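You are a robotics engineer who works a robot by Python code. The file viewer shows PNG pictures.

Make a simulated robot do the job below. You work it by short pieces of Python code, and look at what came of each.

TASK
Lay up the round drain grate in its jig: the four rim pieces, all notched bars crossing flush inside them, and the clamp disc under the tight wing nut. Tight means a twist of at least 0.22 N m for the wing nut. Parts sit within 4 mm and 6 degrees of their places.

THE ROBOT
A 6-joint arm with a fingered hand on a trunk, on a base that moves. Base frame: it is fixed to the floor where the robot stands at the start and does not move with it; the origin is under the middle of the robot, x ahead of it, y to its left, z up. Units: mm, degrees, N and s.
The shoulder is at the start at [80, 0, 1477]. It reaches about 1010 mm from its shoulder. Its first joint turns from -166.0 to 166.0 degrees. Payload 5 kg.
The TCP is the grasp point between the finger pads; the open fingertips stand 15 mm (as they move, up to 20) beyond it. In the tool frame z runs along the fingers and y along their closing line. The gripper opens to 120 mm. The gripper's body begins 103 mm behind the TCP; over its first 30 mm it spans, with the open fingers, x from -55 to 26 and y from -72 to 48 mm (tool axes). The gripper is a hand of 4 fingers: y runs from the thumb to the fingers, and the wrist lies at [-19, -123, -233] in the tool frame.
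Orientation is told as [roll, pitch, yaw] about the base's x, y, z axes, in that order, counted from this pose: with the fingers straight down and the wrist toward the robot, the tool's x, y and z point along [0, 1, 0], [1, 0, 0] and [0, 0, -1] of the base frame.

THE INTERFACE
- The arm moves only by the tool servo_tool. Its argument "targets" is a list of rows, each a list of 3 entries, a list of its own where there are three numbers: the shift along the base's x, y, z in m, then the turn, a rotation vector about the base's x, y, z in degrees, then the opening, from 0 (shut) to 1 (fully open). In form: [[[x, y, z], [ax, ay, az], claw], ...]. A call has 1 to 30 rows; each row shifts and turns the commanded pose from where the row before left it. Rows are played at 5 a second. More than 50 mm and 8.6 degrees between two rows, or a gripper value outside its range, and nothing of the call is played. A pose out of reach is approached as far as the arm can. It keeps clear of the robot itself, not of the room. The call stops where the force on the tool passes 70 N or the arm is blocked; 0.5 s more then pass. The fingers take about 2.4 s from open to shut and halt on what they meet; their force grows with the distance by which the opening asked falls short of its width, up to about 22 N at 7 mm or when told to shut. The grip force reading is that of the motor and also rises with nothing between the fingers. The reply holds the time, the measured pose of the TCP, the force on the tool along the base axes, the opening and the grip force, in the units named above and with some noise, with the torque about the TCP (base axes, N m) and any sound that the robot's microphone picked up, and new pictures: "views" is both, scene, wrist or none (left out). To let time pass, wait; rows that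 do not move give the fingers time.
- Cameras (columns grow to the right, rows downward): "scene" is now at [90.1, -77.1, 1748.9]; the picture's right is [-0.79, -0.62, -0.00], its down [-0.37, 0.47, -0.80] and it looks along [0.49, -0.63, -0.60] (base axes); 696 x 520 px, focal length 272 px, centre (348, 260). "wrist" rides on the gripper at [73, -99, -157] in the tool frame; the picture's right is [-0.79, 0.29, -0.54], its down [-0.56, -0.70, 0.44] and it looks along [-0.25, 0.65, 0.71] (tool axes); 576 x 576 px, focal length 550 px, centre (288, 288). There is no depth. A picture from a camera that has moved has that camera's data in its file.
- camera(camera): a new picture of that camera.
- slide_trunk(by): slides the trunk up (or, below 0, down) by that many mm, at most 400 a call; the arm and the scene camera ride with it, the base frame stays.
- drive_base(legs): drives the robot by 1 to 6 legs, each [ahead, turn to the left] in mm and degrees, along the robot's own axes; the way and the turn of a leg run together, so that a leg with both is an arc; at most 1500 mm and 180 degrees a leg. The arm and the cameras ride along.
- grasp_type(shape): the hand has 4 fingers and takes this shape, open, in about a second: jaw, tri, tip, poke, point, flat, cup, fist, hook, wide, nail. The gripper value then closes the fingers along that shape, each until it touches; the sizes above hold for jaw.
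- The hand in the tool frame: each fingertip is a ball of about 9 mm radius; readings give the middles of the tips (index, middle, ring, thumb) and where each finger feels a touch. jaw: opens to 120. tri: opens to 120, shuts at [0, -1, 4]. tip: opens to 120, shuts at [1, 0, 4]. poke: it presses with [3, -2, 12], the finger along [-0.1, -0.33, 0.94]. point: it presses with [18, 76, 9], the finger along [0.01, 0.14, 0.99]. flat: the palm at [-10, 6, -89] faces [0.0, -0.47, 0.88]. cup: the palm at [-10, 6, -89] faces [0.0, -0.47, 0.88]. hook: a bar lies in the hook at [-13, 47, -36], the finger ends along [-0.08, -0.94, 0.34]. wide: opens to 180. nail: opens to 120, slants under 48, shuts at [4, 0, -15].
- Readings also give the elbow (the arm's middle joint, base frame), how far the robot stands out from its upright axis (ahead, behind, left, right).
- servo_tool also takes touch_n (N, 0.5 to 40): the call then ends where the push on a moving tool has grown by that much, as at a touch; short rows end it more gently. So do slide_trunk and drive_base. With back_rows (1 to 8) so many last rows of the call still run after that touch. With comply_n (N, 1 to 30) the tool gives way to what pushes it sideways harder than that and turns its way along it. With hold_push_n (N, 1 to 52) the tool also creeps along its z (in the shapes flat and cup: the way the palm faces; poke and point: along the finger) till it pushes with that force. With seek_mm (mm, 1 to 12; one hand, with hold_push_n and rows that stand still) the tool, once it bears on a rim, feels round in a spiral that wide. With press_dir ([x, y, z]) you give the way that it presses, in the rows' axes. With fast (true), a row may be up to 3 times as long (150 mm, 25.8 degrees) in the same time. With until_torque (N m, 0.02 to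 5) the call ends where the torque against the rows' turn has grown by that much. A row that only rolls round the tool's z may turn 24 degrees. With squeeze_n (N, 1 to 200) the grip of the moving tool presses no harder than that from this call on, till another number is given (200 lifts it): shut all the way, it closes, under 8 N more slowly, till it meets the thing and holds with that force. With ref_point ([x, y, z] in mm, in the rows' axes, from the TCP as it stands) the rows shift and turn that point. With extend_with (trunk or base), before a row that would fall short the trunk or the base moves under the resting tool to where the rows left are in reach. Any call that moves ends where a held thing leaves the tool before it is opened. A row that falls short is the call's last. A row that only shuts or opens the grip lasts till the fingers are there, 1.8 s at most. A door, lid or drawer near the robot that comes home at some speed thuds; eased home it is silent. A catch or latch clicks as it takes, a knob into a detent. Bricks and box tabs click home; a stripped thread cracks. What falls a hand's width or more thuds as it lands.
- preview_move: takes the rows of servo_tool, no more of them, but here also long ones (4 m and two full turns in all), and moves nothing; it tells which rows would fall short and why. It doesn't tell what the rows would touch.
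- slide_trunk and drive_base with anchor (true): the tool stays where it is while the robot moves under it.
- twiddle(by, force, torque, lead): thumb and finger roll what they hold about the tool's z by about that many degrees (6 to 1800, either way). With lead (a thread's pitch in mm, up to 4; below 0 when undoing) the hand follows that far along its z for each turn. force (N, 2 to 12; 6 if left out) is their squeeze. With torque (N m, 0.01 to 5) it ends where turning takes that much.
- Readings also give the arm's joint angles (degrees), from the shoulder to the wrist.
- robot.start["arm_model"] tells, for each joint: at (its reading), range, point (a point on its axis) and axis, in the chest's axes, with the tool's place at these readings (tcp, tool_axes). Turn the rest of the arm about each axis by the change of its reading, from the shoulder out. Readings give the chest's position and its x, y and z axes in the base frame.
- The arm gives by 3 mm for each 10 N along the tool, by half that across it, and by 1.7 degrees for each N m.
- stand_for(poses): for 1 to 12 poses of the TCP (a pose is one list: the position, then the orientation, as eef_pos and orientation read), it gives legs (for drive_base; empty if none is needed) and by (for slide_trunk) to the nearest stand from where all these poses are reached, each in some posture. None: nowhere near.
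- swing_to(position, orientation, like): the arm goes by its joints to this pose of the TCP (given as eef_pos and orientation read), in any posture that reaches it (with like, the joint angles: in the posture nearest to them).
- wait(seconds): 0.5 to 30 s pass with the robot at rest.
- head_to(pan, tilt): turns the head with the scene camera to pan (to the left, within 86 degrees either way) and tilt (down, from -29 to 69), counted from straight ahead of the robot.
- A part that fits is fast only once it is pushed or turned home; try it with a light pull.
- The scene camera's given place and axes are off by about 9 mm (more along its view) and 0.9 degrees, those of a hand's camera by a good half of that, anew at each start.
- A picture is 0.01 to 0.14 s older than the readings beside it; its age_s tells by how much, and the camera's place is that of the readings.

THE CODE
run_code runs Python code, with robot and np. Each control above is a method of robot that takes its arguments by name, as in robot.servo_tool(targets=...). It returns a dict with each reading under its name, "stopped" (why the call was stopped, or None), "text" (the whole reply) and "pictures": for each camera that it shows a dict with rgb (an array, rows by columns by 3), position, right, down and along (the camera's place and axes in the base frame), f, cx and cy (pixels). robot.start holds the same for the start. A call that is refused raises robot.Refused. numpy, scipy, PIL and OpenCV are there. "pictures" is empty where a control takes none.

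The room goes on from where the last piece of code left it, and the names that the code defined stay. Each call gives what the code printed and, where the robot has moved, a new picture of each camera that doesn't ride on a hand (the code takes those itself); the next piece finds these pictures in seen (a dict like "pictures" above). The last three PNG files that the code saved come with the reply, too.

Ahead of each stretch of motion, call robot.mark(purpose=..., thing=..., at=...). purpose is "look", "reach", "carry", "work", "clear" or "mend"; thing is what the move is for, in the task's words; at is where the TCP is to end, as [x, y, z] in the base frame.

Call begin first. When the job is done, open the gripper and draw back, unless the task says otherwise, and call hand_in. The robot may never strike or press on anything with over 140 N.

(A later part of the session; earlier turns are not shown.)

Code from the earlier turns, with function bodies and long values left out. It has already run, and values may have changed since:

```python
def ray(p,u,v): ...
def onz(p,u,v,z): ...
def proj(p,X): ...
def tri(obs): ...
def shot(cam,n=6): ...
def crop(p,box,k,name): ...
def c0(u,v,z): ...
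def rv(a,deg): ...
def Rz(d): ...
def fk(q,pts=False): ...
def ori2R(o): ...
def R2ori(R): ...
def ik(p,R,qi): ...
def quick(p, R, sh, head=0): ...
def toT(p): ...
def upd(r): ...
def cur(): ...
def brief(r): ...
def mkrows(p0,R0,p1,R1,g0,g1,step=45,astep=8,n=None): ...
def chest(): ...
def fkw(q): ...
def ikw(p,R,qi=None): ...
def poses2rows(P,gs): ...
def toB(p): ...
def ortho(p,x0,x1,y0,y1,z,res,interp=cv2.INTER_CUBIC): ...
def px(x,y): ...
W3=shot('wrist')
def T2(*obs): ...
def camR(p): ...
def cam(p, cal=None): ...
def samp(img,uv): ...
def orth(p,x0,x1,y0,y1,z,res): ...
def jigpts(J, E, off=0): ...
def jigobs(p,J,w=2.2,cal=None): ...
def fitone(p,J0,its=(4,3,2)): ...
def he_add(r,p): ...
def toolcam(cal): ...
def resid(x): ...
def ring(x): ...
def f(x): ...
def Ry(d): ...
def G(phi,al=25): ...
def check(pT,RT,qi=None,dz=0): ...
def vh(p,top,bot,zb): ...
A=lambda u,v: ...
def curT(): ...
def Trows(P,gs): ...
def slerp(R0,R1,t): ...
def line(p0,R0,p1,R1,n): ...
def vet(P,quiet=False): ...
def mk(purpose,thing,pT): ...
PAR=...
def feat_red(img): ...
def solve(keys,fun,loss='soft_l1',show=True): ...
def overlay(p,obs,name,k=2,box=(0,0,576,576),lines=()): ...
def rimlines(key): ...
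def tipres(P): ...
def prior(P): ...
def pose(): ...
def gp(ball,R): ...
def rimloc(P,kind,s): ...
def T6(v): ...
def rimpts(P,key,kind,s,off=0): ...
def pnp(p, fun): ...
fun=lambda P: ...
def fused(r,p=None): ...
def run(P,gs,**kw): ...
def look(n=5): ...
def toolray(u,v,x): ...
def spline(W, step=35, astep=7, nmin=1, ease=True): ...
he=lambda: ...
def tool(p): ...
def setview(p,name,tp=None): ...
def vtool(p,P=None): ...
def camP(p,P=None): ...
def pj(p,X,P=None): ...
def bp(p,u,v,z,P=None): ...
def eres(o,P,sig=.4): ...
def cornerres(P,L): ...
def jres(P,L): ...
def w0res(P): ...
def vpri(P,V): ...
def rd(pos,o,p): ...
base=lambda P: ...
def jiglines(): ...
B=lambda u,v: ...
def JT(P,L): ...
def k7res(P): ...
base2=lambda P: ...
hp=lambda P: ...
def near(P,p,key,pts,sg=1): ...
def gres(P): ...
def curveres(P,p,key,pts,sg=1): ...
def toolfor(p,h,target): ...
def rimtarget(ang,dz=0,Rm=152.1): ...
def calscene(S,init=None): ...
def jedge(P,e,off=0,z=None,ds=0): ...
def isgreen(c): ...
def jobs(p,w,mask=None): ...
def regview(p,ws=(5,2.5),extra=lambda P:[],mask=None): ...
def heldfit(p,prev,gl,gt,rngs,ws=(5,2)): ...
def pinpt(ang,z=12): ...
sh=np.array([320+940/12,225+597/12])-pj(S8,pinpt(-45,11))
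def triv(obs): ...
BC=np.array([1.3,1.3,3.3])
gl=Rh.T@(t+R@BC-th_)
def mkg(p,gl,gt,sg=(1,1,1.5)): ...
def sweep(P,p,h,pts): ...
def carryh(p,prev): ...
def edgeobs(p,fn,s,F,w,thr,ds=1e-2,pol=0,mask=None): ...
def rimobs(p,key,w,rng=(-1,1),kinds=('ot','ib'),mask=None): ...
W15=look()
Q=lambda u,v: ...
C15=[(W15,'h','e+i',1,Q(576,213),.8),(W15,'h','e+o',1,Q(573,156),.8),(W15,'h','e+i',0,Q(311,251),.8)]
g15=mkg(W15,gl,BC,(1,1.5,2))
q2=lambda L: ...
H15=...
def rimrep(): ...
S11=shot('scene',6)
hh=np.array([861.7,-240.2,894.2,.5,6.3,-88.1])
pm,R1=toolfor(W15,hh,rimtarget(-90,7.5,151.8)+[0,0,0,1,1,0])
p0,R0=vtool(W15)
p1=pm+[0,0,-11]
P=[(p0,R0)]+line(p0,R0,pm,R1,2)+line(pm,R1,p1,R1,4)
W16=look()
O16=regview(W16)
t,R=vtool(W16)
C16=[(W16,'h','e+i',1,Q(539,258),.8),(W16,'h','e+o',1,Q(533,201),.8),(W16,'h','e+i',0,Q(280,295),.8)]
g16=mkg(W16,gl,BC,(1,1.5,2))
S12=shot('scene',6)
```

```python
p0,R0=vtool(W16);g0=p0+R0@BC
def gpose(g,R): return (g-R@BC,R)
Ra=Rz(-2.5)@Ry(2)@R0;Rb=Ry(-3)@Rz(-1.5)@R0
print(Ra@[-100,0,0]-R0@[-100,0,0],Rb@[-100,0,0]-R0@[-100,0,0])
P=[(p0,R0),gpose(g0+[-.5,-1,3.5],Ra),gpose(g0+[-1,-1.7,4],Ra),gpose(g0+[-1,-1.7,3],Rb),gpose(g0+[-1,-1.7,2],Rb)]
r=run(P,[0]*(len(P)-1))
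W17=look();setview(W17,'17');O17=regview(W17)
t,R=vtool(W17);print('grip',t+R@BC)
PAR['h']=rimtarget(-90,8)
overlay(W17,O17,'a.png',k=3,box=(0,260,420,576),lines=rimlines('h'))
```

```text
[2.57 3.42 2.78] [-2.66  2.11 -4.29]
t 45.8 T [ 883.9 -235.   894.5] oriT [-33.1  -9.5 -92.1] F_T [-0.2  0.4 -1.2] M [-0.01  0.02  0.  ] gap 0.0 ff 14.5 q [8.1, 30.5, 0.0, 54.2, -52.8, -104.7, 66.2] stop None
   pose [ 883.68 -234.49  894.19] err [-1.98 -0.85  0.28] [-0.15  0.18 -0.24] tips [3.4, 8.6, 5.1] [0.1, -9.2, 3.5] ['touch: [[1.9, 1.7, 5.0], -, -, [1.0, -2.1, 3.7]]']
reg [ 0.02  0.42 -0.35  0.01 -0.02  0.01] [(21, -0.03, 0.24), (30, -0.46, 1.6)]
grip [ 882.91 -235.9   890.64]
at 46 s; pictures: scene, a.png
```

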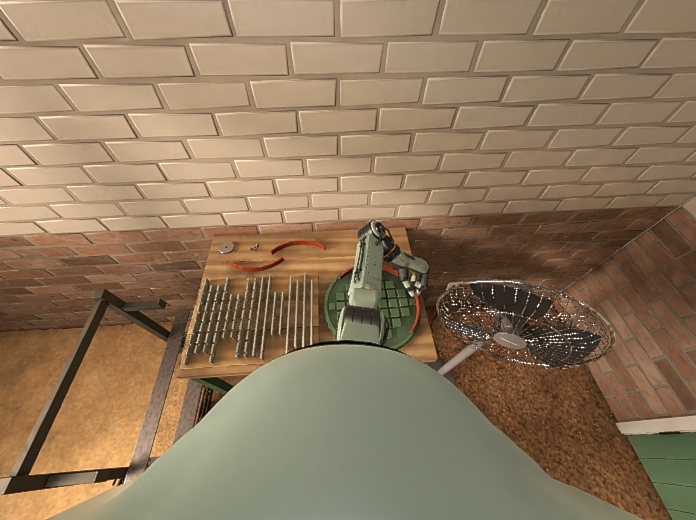

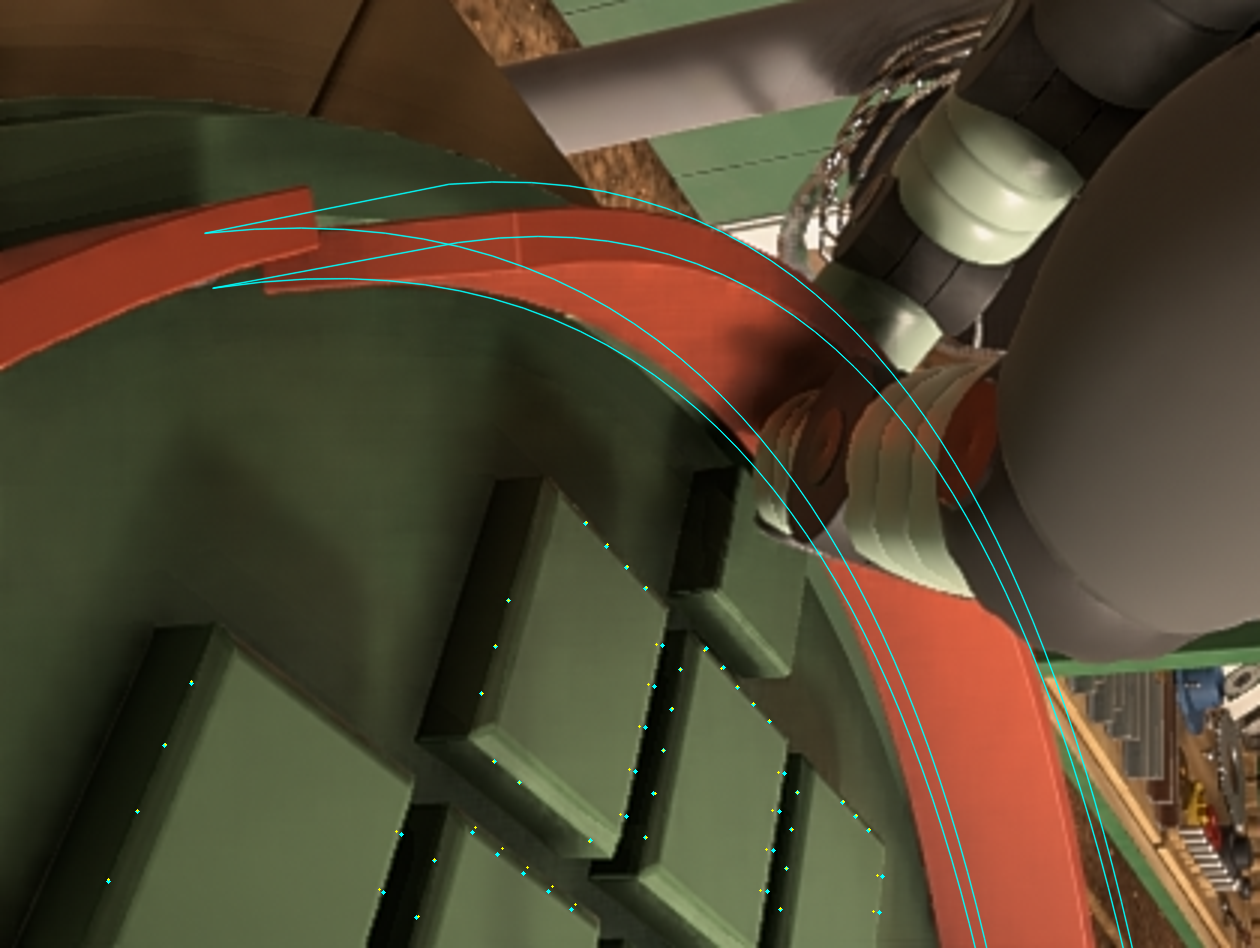

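```python
C17=[(W17,'h','e+i',1,Q(520,269),.8),(W17,'h','e+o',1,Q(516,212),.8),(W17,'h','e+i',0,Q(267,294),.8)]
g17=mkg(W17,gl,BC,(1,1.5,2))
solve(['h'],lambda P:cornerres(P,C17)+g17(P)+curveres(P,W17,'h',{'ib':q2([(838,580),(911,780),(941,930),(520,300),(650,355)]),'ot':q2([(1041,680),(1086,900),(720,226),(810,275)])},.7))
print(g17(PAR));rimrep()
S12=shot('scene',6);S12['cx']+=sh[0];S12['cy']+=sh[1]
overlay(S12,[],'b.png',k=14,box=(380,270,440,350),lines=rimlines('h')+jiglines()[-1:])
overlay(W17,[],'a.png',k=3,box=(0,260,420,576),lines=rimlines('h'))
```

```text
h [ 858.43 -238.56  895.29    3.41   -2.45  -89.43] +- [0.63 0.88 0.58 0.15 0.5  0.35]
cost 4.142612082473093 18
[array([-0.36, -0.55, -0.02])]
ib R [153.11 152.64 151.53 150.   148.3 ] ang [-132.98 -111.71  -90.33  -68.75  -46.91] z [862.92 867.06 870.83 873.67 875.19]
ob R [157.75 157.28 156.17 154.62 152.92] ang [-132.97 -111.69  -90.3   -68.7   -46.86] z [862.88 867.14 871.02 873.96 875.52]
at 46 s; pictures: b.png, a.png
```

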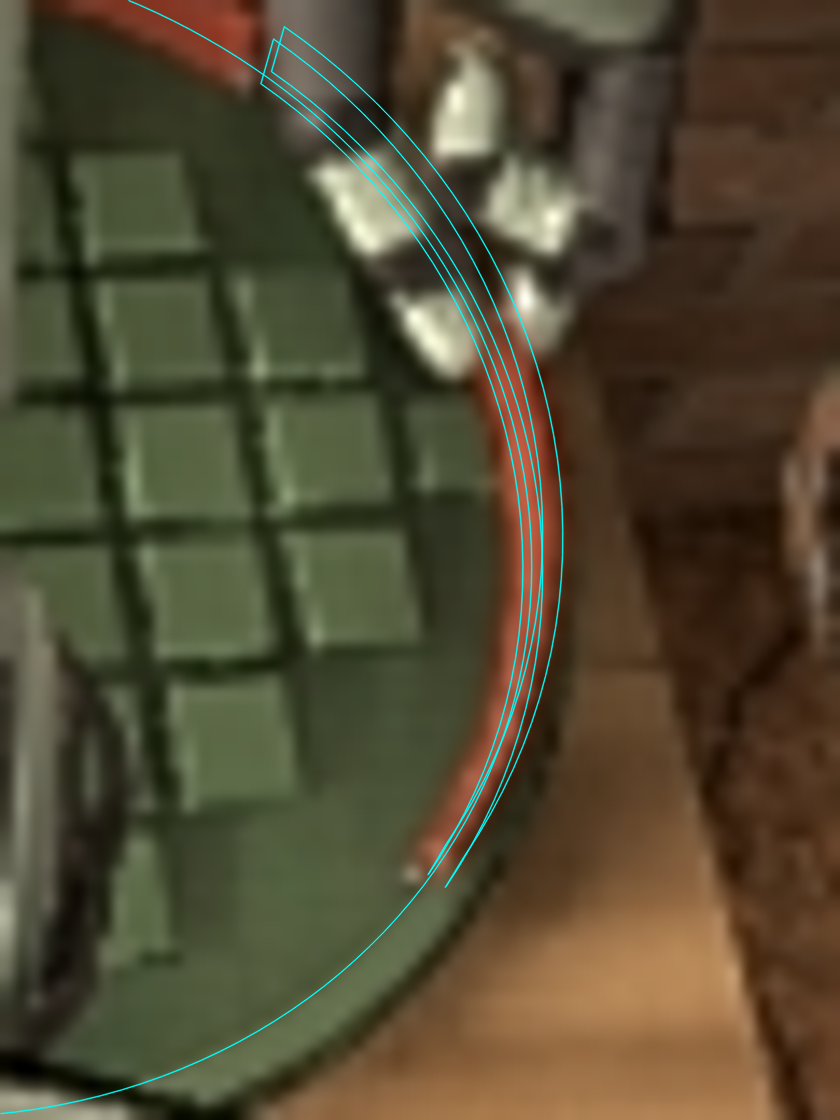

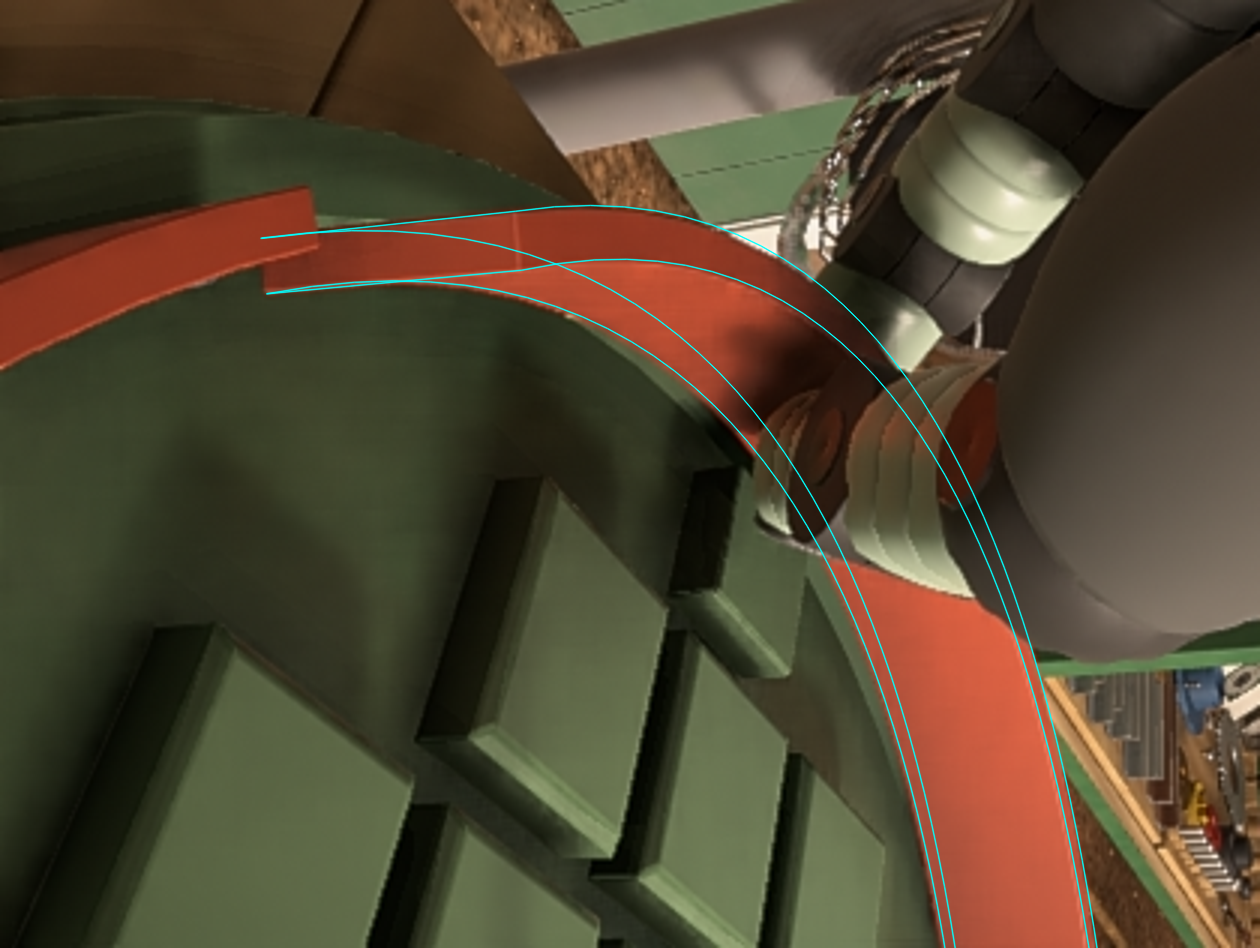

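```python
p0,R0=vtool(W17);g0=p0+R0@BC
R1=Ry(3)@rv([1,0,0],2)@Rz(1)@R0
a=gpose(g0+[1,.5,-3],slerp(R0,R1,.5));b=gpose(g0+[1.3,.5,-12.5],R1)
P=[(p0,R0),a]+line(*a,*b,3)
r=run(P,[0]*(len(P)-1),touch_n=6)
W18=look();setview(W18,'18');O18=regview(W18)
t,R=vtool(W18);print('grip',t+R@BC)
PAR['h']=rimtarget(-90,0)
overlay(W18,O18,'a.png',k=3,box=(0,260,420,576),lines=rimlines('h'))
```

```text
t 47.2 T [ 887.  -234.6  886.8] oriT [-35.6  -8.  -91.1] F_T [ 0.1  0.  -0.4] M [-0.04  0.01  0.  ] gap 0.0 ff 14.1 q [8.3, 32.9, 0.0, 48.8, -52.0, -103.6, 65.9] stop stopped in row 4: the force on the tool changed by as much as was asked; the commanded pose now lies on the row's line, as far along as the tool got
   pose [ 886.48 -234.42  887.05] err [ 1.34 -0.75  5.69] [-0.46 -0.62 -0.26] tips [3.4, 8.6, 5.1] [0.1, -9.2, 3.5] ['touch: [[3.3, 3.8, 6.3], -, -, [0.6, -1.4, 3.6]]', "stopped in row 4: the force on the tool changed by as much as was asked; the commanded pose now lies on the row's line, as far along as the tool got"]
reg [ 0.38  0.4  -0.4   0.01  0.05 -0.03] [(18, 0.04, 0.29), (17, 0.39, 1.41)]
grip [ 885.95 -235.77  883.42]
at 47 s; pictures: scene, a.png
```

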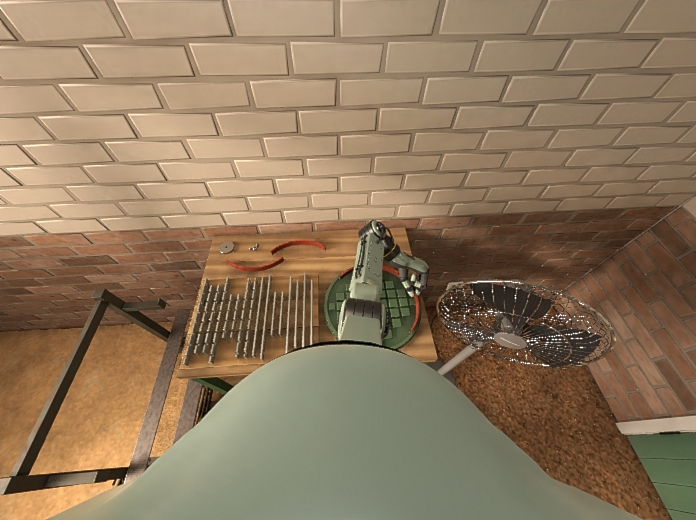

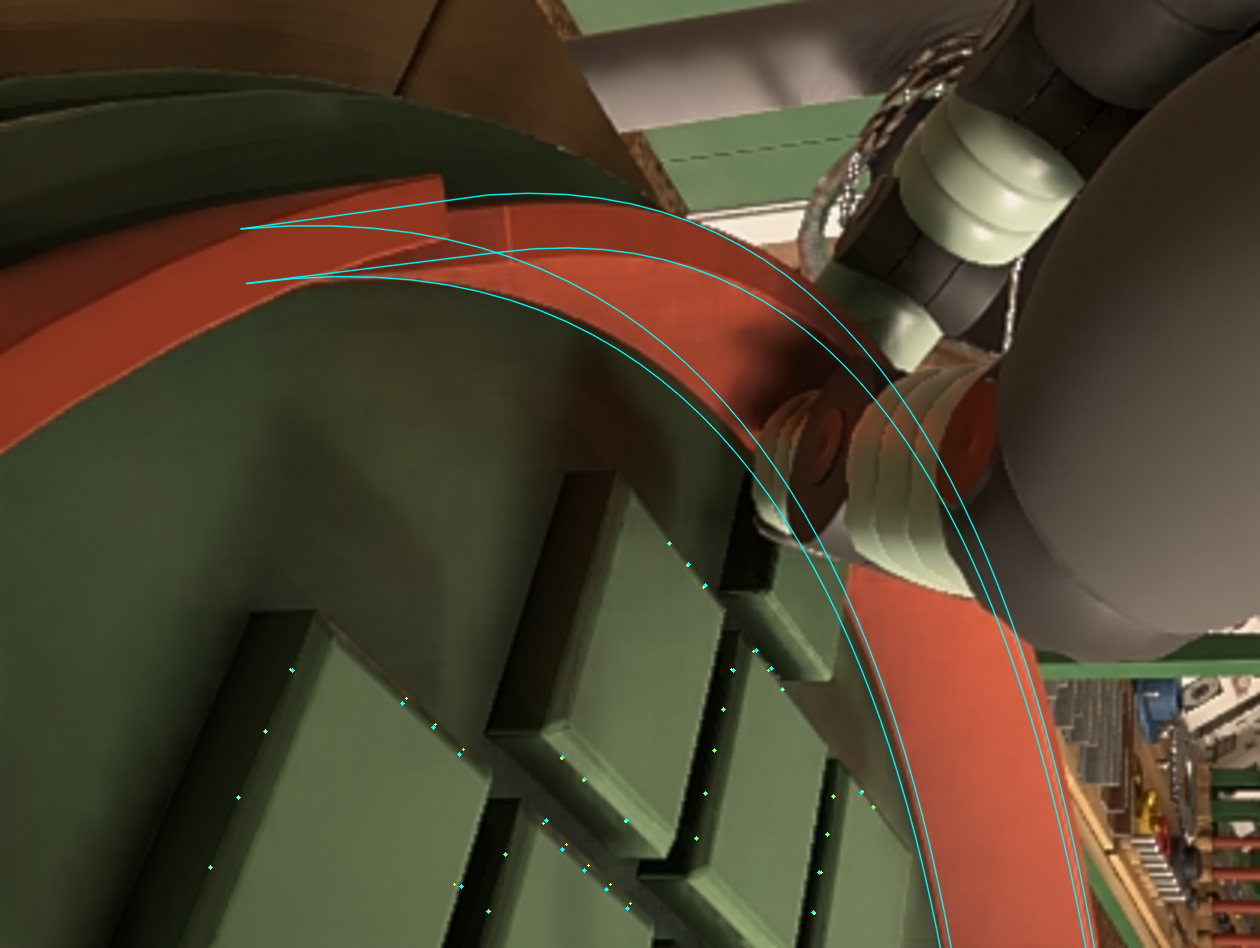

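```python
p0,R0=vtool(W18)
p1=np.array([1060.,140,950]);R1=G(0,8)
mk('clear','rim piece',p0+[0,0,45])
Wp=[(p0,R0),(p0+[6,2,35],R0),(np.array([925.,-185,945]),slerp(R0,R1,.25)),(p1,R1)]
P=[(p0,R0)]+spline(Wp,step=42,astep=7.5);vet(P);print(len(P))
r=run(P,[.1]+list(np.r_[.1,.1,np.linspace(.14,.9,len(P)-4)]))
mk('reach','rim piece',[1157,174,871])
r=upd(robot.grasp_type(shape='tri'));print(r['fingertips'])
W19=look();setview(W19,'19')
PAR['r2']=np.array([1006.6,170,1.65])
overlay(W19,[],'a.png',lines=rimlines('r2'))
S13=shot('scene',6);S13['cx']+=sh[0];S13['cy']+=sh[1]
PAR['h']=rimtarget(-90,0);L=rimlines('h');PAR['h']=rimtarget(0,0);L+=rimlines('h')
overlay(S13,[],'b.png',k=10,box=(320,255,440,355),lines=L)
```

```text
vet: joint margin 8 fan 51 ikerr 0.0
17
t 51.7 T [1057.9  139.7  950.3] oriT [-8.3  0.2  0.1] F_T [-0.4  0.3  0.1] M [-0.01 -0.01  0.03] gap 68.9 ff 0.0 q [-17.2, 20.2, 0.0, 89.2, -14.8, -74.8, 9.6] stop None
   pose [1057.83  140.15  950.45] err [-2.17  0.15  0.45] [-0.27  0.22  0.07] tips [0.3, 45.0, 4.4] [0.2, -46.1, 4.2] []
[[11.5, 66.7, 3.7], [-12.1, 63.1, 6.4], [-32.7, -8.2, -65.2], [-0.4, -69.1, 2.1]]
at 53 s; pictures: scene, a.png, b.png
```

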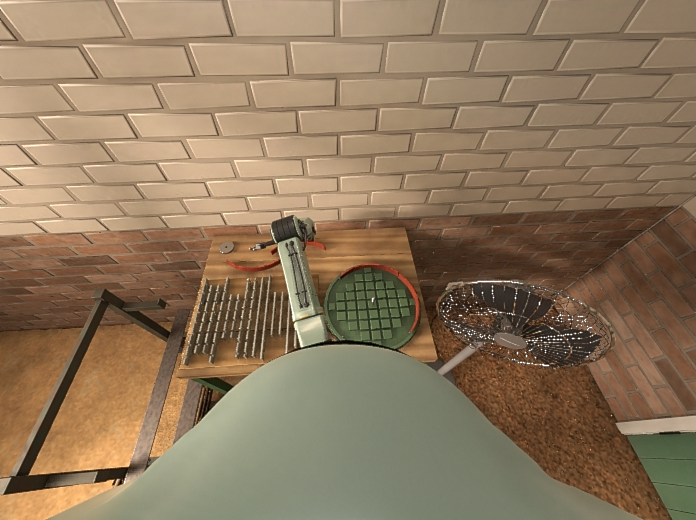

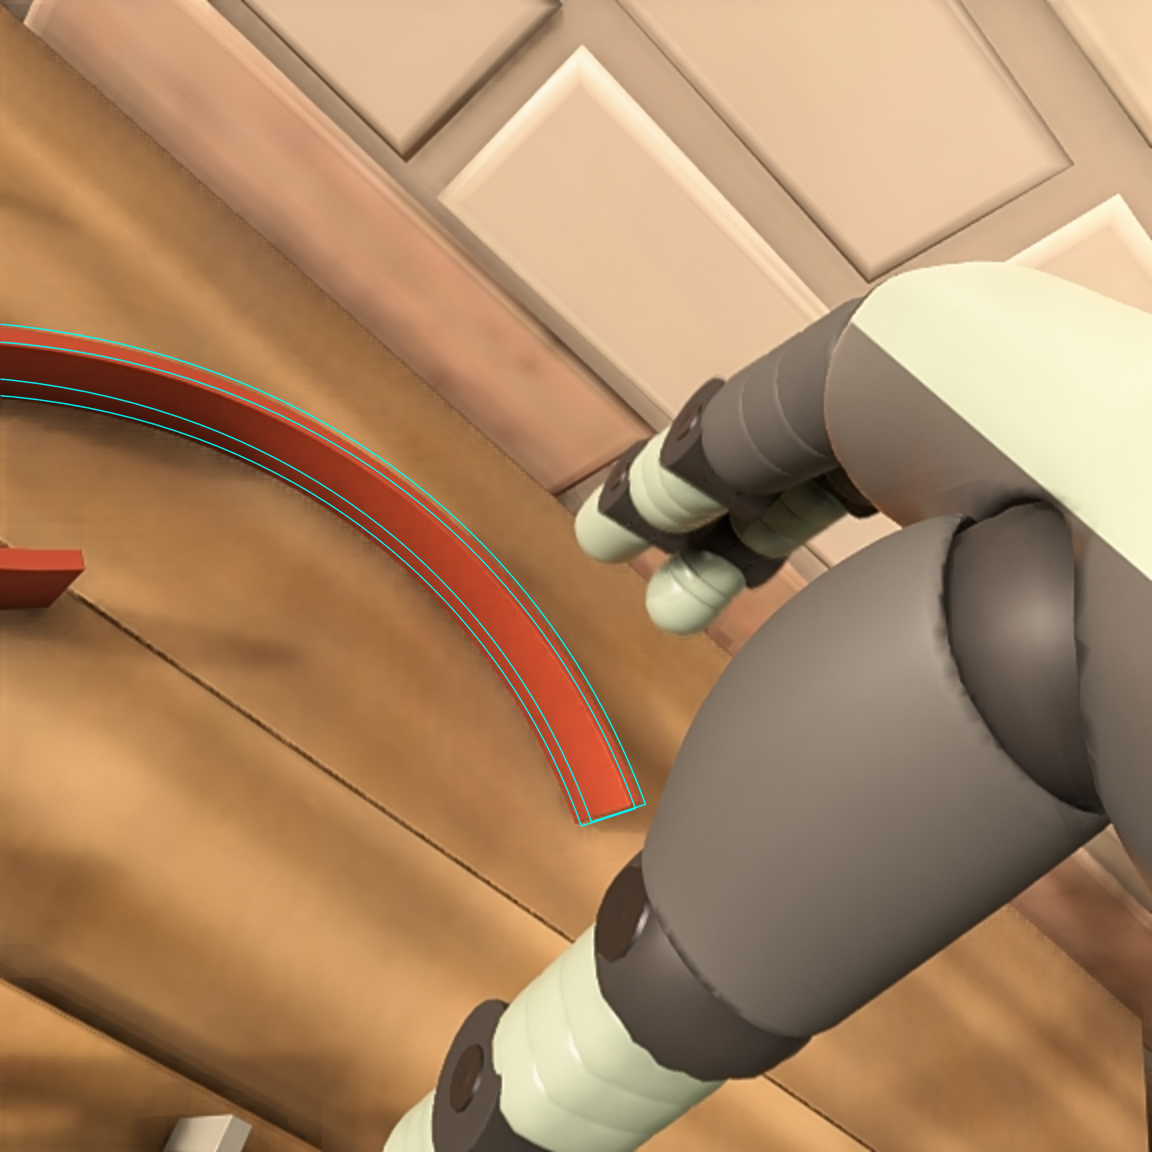

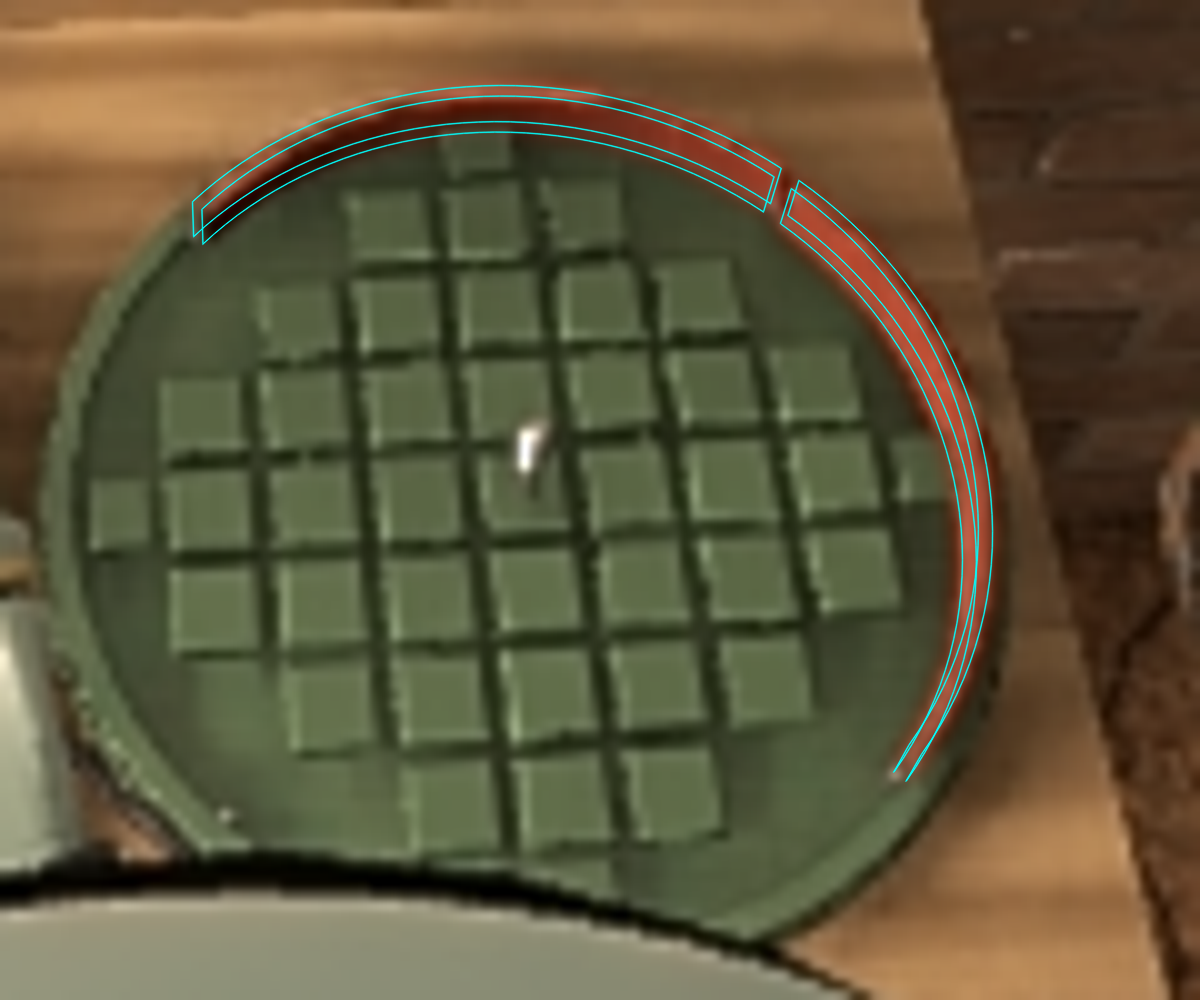

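```python
C19=[(W19,'r2','e-i',0,(288.7,412.3),.8),(W19,'r2','e-o',1,(321.5,402),.8),(W3,'r2','e-i',1,(73,36.7),1.5)]
for w in(4,2):
    R19=rimobs(W19,'r2',w,(-.95,.7));solve(['r2'],lambda P:cornerres(P,C19[:2])+[eres(o,P) for o in R19],show=w==2)
def apex(c): a=np.radians(c[2]);return np.r_[c[:2]+151.2*np.array([np.cos(a),np.sin(a)]),PAR['zt'][0]+24.4,0,0,c[2]]
h0=apex(PAR['r2']);print(h0)
BC=np.array([0,0.5,4.]);Rg=G(h0[5],8);pg=gp(h0[:3]+[0,0,-6],Rg)
mk('reach','rim piece',pg)
p0,R0=vtool(W19)
P=spline([(p0,R0),(pg+[-45,-15,55],slerp(R0,Rg,.9)),(pg+[0,0,28],Rg),(pg,Rg)],step=16,astep=5);n=len(P)-1;print(n)
gs=[max(.13,1-.13*(i+1)) for i in range(n)];print(gs,np.round([p[0] for p,R in P]));vet(P)
```

```text
r2 [1004.64  170.87    2.16] +- [0.09 0.24 0.16]
cost 2.4616247745240054 84
[1155.74  176.56  873.62    0.      0.      2.16]
11
[0.87, 0.74, 0.61, 0.48, 0.35, 0.21999999999999997, 0.13, 0.13, 0.13, 0.13, 0.13] [1058. 1064. 1076. 1089. 1101. 1113. 1125. 1137. 1149. 1155. 1155. 1155.]
vet: joint margin 40 fan 312 ikerr 0.0
at 53 s; pictures: none, as the robot has not moved
```

```python
r=run(P+[P[-1]],gs+[.13])
W20=look();setview(W20,'20');t,R=vtool(W20);Rh,th_=T6(h0);gl=Rh.T@(t+R@BC-th_);print(gl)
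mk('carry','rim piece',[863,66,886])
P=[(t,R),(t,R)]+line(t,R,t+[-15,-3,38],R,3)
r=run(P,[0]*4,squeeze_n=18);print(r['fingertips'])
W21=look();setview(W21,'21');PAR['h']=h0.copy();carryh(W21,W20)
overlay(W20,[],'a.png',k=2,box=(0,200,576,576),lines=rimlines('r2'));overlay(W21,[],'b.png',k=3,box=(0,230,460,576),lines=rimlines('h'))
```

```text
t 57.8 T [1155.1  175.4  870.8] oriT [-7.9  0.1  2.4] F_T [-0.3  0.1  0.2] M [-0.01 -0.    0.01] gap 15.6 ff 0.0 q [-17.9, 37.1, 0.0, 47.4, -17.2, -50.2, 15.7] stop None
   pose [1155.05  175.72  870.85] err [-0.17 -1.38 -0.73] [0.06 0.1  0.2 ] tips [11.7, 16.0, 5.3] [0.1, -17.3, 3.1] []
[-0.23 -1.37 -6.73]
t 59.9 T [1139.6  172.5  909.1] oriT [-7.8 -0.2  2.2] F_T [-0.9  0.1 -3. ] M [-0.03 -0.05 -0.01] gap 0.0 ff 18.3 q [-18.0, 32.7, 0.0, 61.4, -15.4, -59.2, 12.6] stop None
   pose [1139.68  172.88  908.74] err [-0.37  0.16 -0.11] [ 0.05 -0.28 -0.02] tips [12.2, 6.8, 4.8] [-0.6, -10.8, 3.0] ['touch: [[10.5, 0.2, 4.8], [-12.1, -0.3, 5.0], -, [0.5, -3.6, 3.0]]']
[[12.2, 6.8, 4.8], [-12.5, 6.4, 5.4], [-32.9, -6.0, -76.0], [-0.6, -10.8, 3.0]]
at 60 s; pictures: scene, a.png, b.png
```

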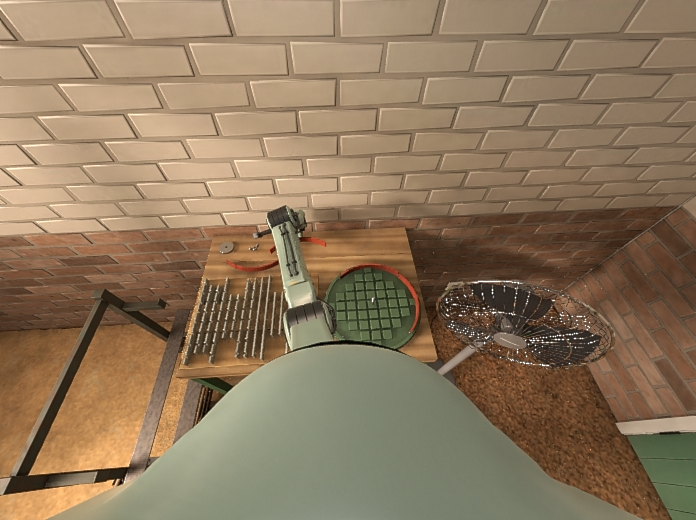

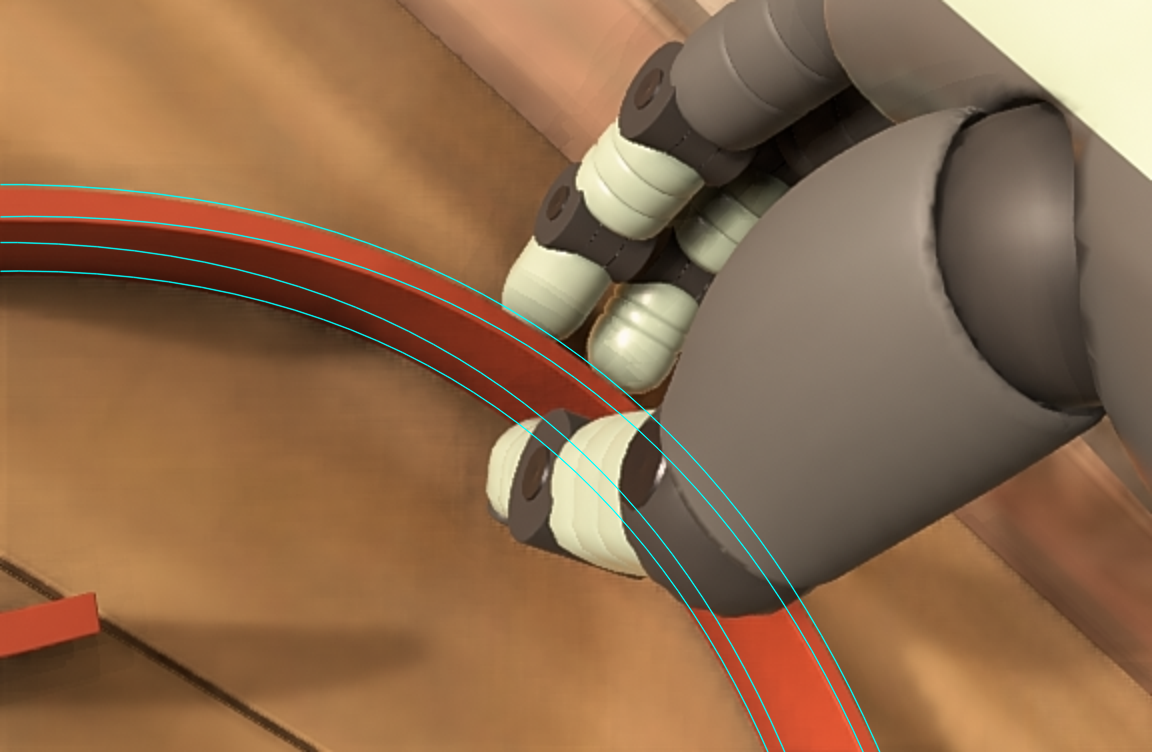

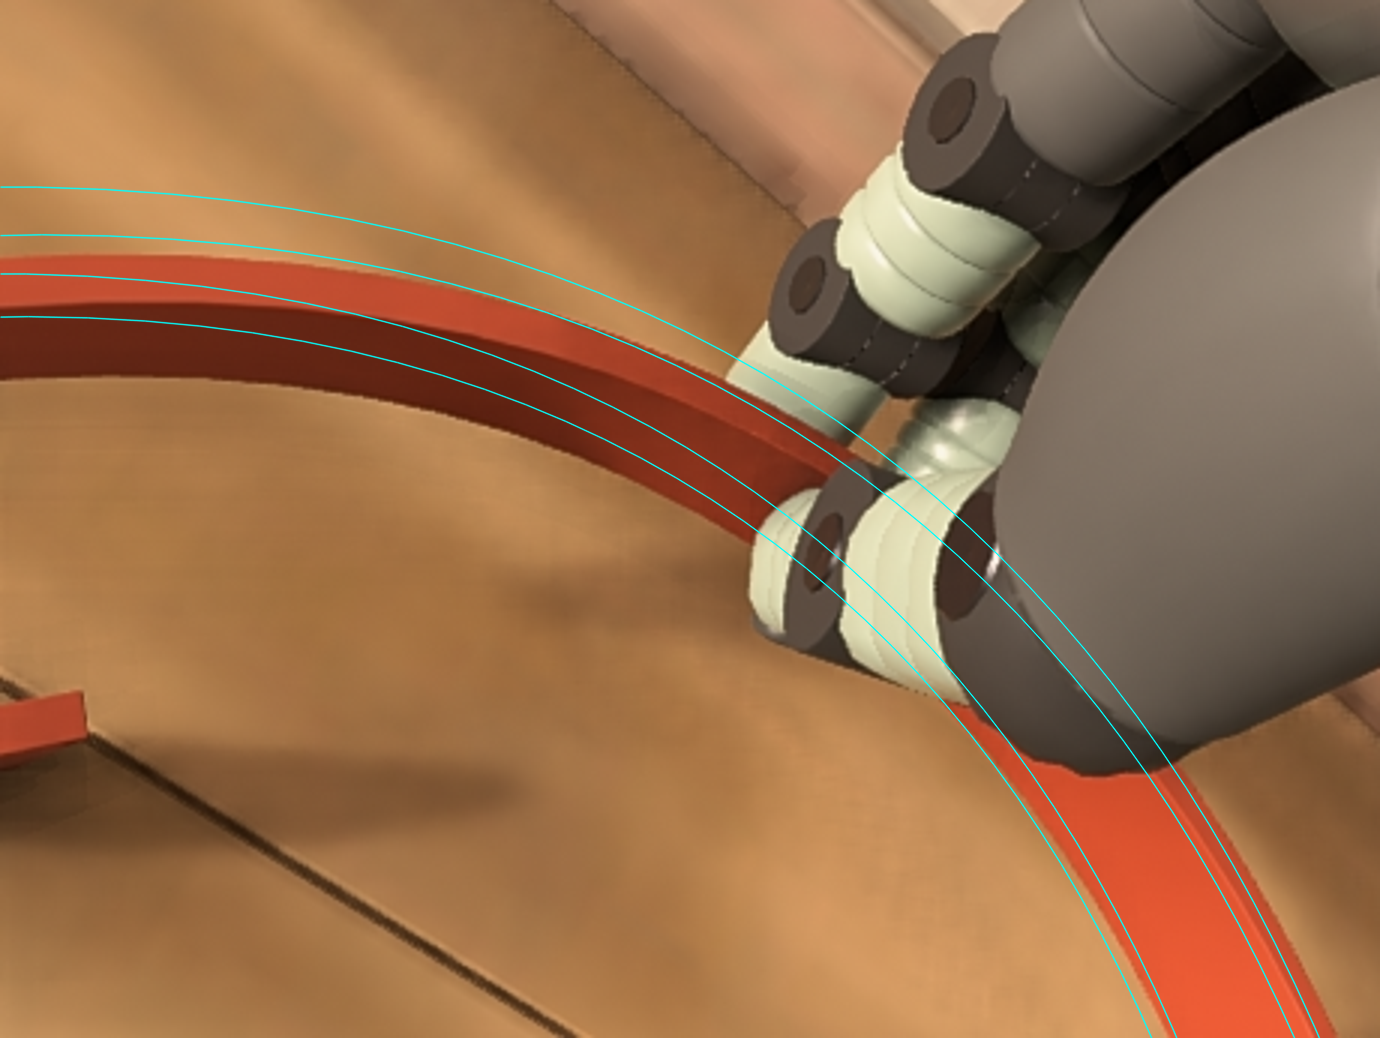

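```python
Q3=lambda L:[(2*u/3,2*(230+v/3)) for u,v in L]
GT=np.array([0,-1.9,4.2]);gl[0]=0
g21=mkg(W21,gl,GT,(.7,.7,1))
solve(['h'],lambda P:g21(P)+curveres(P,W21,'h',{'ib':Q3([(20,379),(200,378),(450,420),(700,515),(1020,775),(1170,1025)]),'ot':Q3([(20,257),(250,259),(480,292),(700,369),(1200,790),(1330,1022)]),'it':Q3([(20,304),(250,307),(480,343)])},.7),show=False)
RN3=[((.22,.7),('ot','ib')),((.3,.7),('it',)),((-.8,-.5),('ot','ib'))]
for w in(2.5,1.5):
    H21=sum([rimobs(W21,'h',w,a,k) for a,k in RN3],[]);solve(['h'],lambda P:[eres(o,P,.6) for o in H21]+g21(P),show=w==1.5)
print(g21(PAR));overlay(W21,H21,'a.png',k=3,box=(0,230,460,576))
p0,R0=vtool(W21);p1,R1=toolfor(W21,PAR['h'],rimtarget(90,17));print(p1,R2ori(R1))
Rl=Rz(-90)@R1
Wp=[(p0,R0),(np.array([1100,160,926.]),Rz(8)@slerp(R0,Rl,.5)),(np.array([980,115,928.]),Rz(50)@Rl),(np.array([885,74,926.]),Rz(88)@Rl),(p1+[4,0,10],R1),(p1,R1)]
P=spline(Wp,step=32,astep=7);print(len(P));m=vet(P)
SW=sweep(P,W21,PAR['h'],rimpts(PAR,'h','ob',np.linspace(-1,1,15)));print(np.round(SW[:,:,2].min(1)),np.round(np.linalg.norm(SW[:,:,:2]-PAR['J'][:2],axis=2).min(1)),SW[:,:,0].max())
```

```text
h [1137.7   173.58  912.14    0.04   -0.2     5.1 ] +- [0.52 0.7  0.78 0.42 0.32 0.39]
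cost 1.3049666229677064 202
[array([-0.04, -0.  , -0.83])]
[863.78  68.24 900.85] [-7.94  0.02 86.84]
16
vet: joint margin 11 fan 158 ikerr 0.0
[887. 893. 905. 905. 906. 906. 906. 907. 907. 907. 906. 906. 905. 905. 893. 880.] [287. 276. 254. 242. 232. 222. 214. 205. 197. 192. 187. 178. 165. 153. 151. 154.] 1140.6701398006096
at 60 s; pictures: a.png
```

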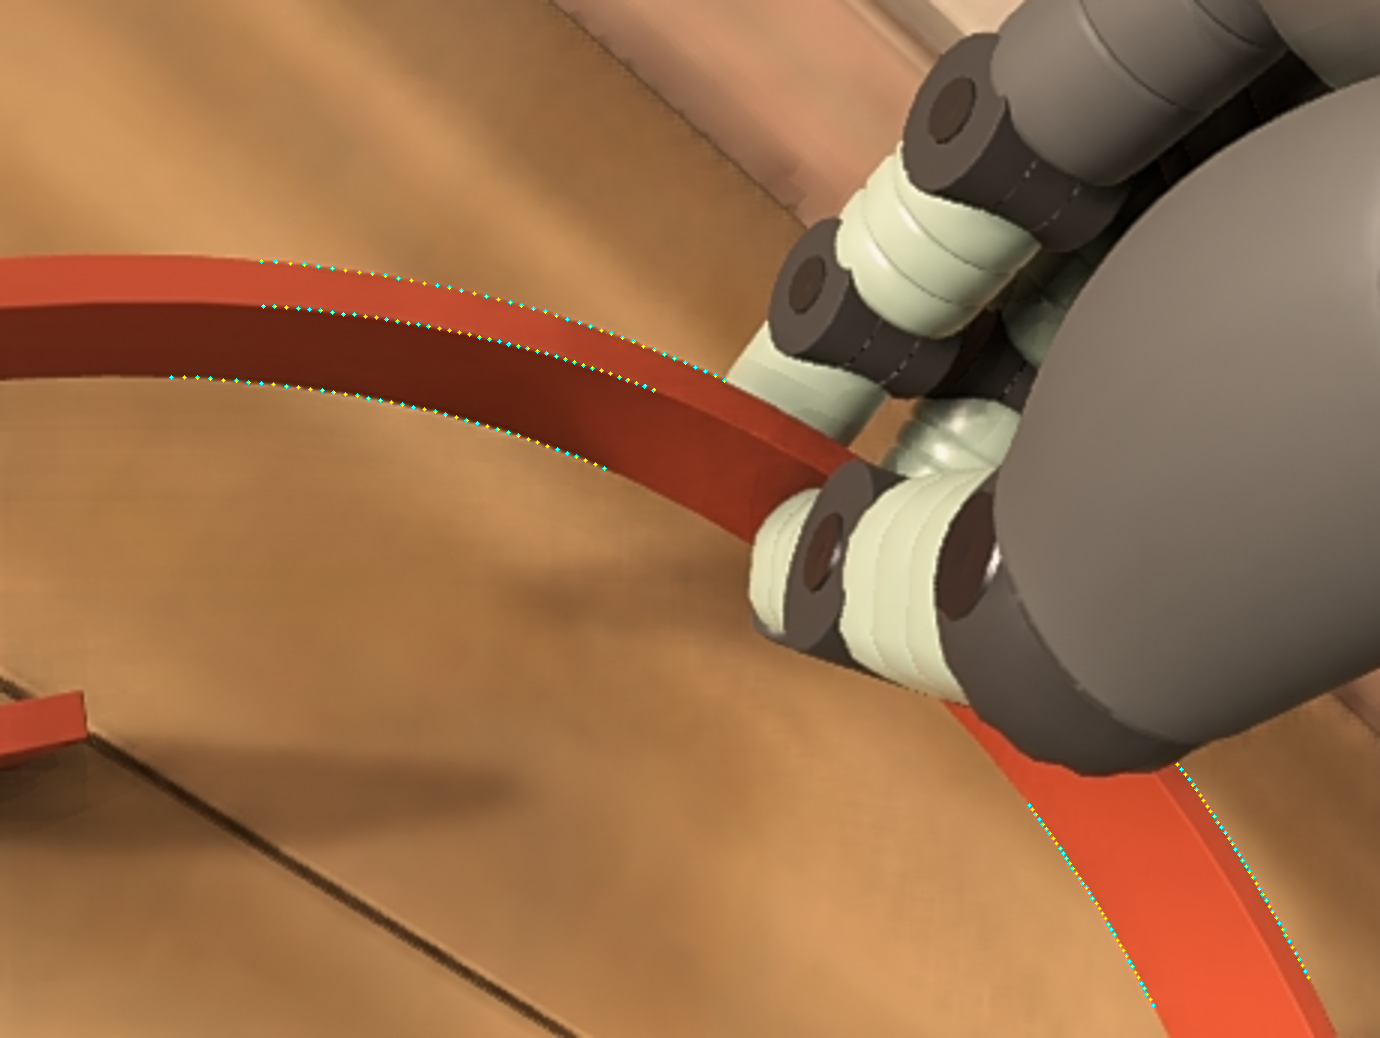

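```python
Wp[3]=(np.array([880,74,926.]),Rz(88)@Rl);Wp[4]=(p1+[0,0,12],R1)
P=spline(Wp,step=32,astep=7)
r=run(P,[0]*(len(P)-1))
W22=look();setview(W22,'22');O22=regview(W22);carryh(W22,W21);print(PAR['h'])
g22=mkg(W22,gl,GT,(.7,.7,1))
for w in(4,2):
    H22=sum([rimobs(W22,'h',w,a,k) for a,k in RN3],[]);solve(['h'],lambda P:[eres(o,P,.6) for o in H22]+g22(P),show=w==2)
print(rimtarget(90,17));rimrep()
overlay(W22,H22+O22,'a.png',k=2.5,box=(0,130,576,576))
S14=shot('scene',6);S14['cx']+=sh[0];S14['cy']+=sh[1]
overlay(S14,[],'b.png',k=10,box=(300,255,400,355),lines=rimlines('h')+jiglines()[-1:])
```

```text
t 63.4 T [864.8  68.6 900.2] oriT [-7.9  0.  86.8] F_T [-0.6 -0.3 -2.3] M [0.05 0.   0.01] gap 0.0 ff 17.9 q [8.5, 5.8, 0.0, 100.6, 38.7, -102.4, -92.1] stop None
   pose [864.47  68.87 900.71] err [ 0.69  0.63 -0.15] [-0.01  0.08 -0.09] tips [11.9, 5.1, 5.1] [-0.6, -10.8, 3.0] ['touch: [[11.2, -0.7, 4.4], [-11.4, -0.1, 5.1], -, [-0.4, -4.0, 3.3]]']
reg [ 0.25 -0.33  0.38 -0.03 -0.02  0.06] [(22, 0.09, 0.51), (23, 0.14, 1.17)]
[863.83  66.65 904.5    0.06   0.04  89.57]
h [863.78  66.88 903.79  -0.38   0.51  90.15] +- [0.7  0.46 0.7  0.42 0.32 0.39]
cost 1.84828168439307 202
[862.89  66.34 904.26   0.     0.    89.6 ]
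ib R [151.51 150.96 150.11 149.09 148.03] ang [ 46.39  67.94  89.59 111.38 133.32] z [880.42 879.84 879.38 879.11 879.07]
ob R [156.15 155.6  154.75 153.72 152.67] ang [ 46.4   67.96  89.62 111.41 133.35] z [880.41 879.81 879.34 879.06 879.02]
at 63 s; pictures: scene, a.png, b.png
```

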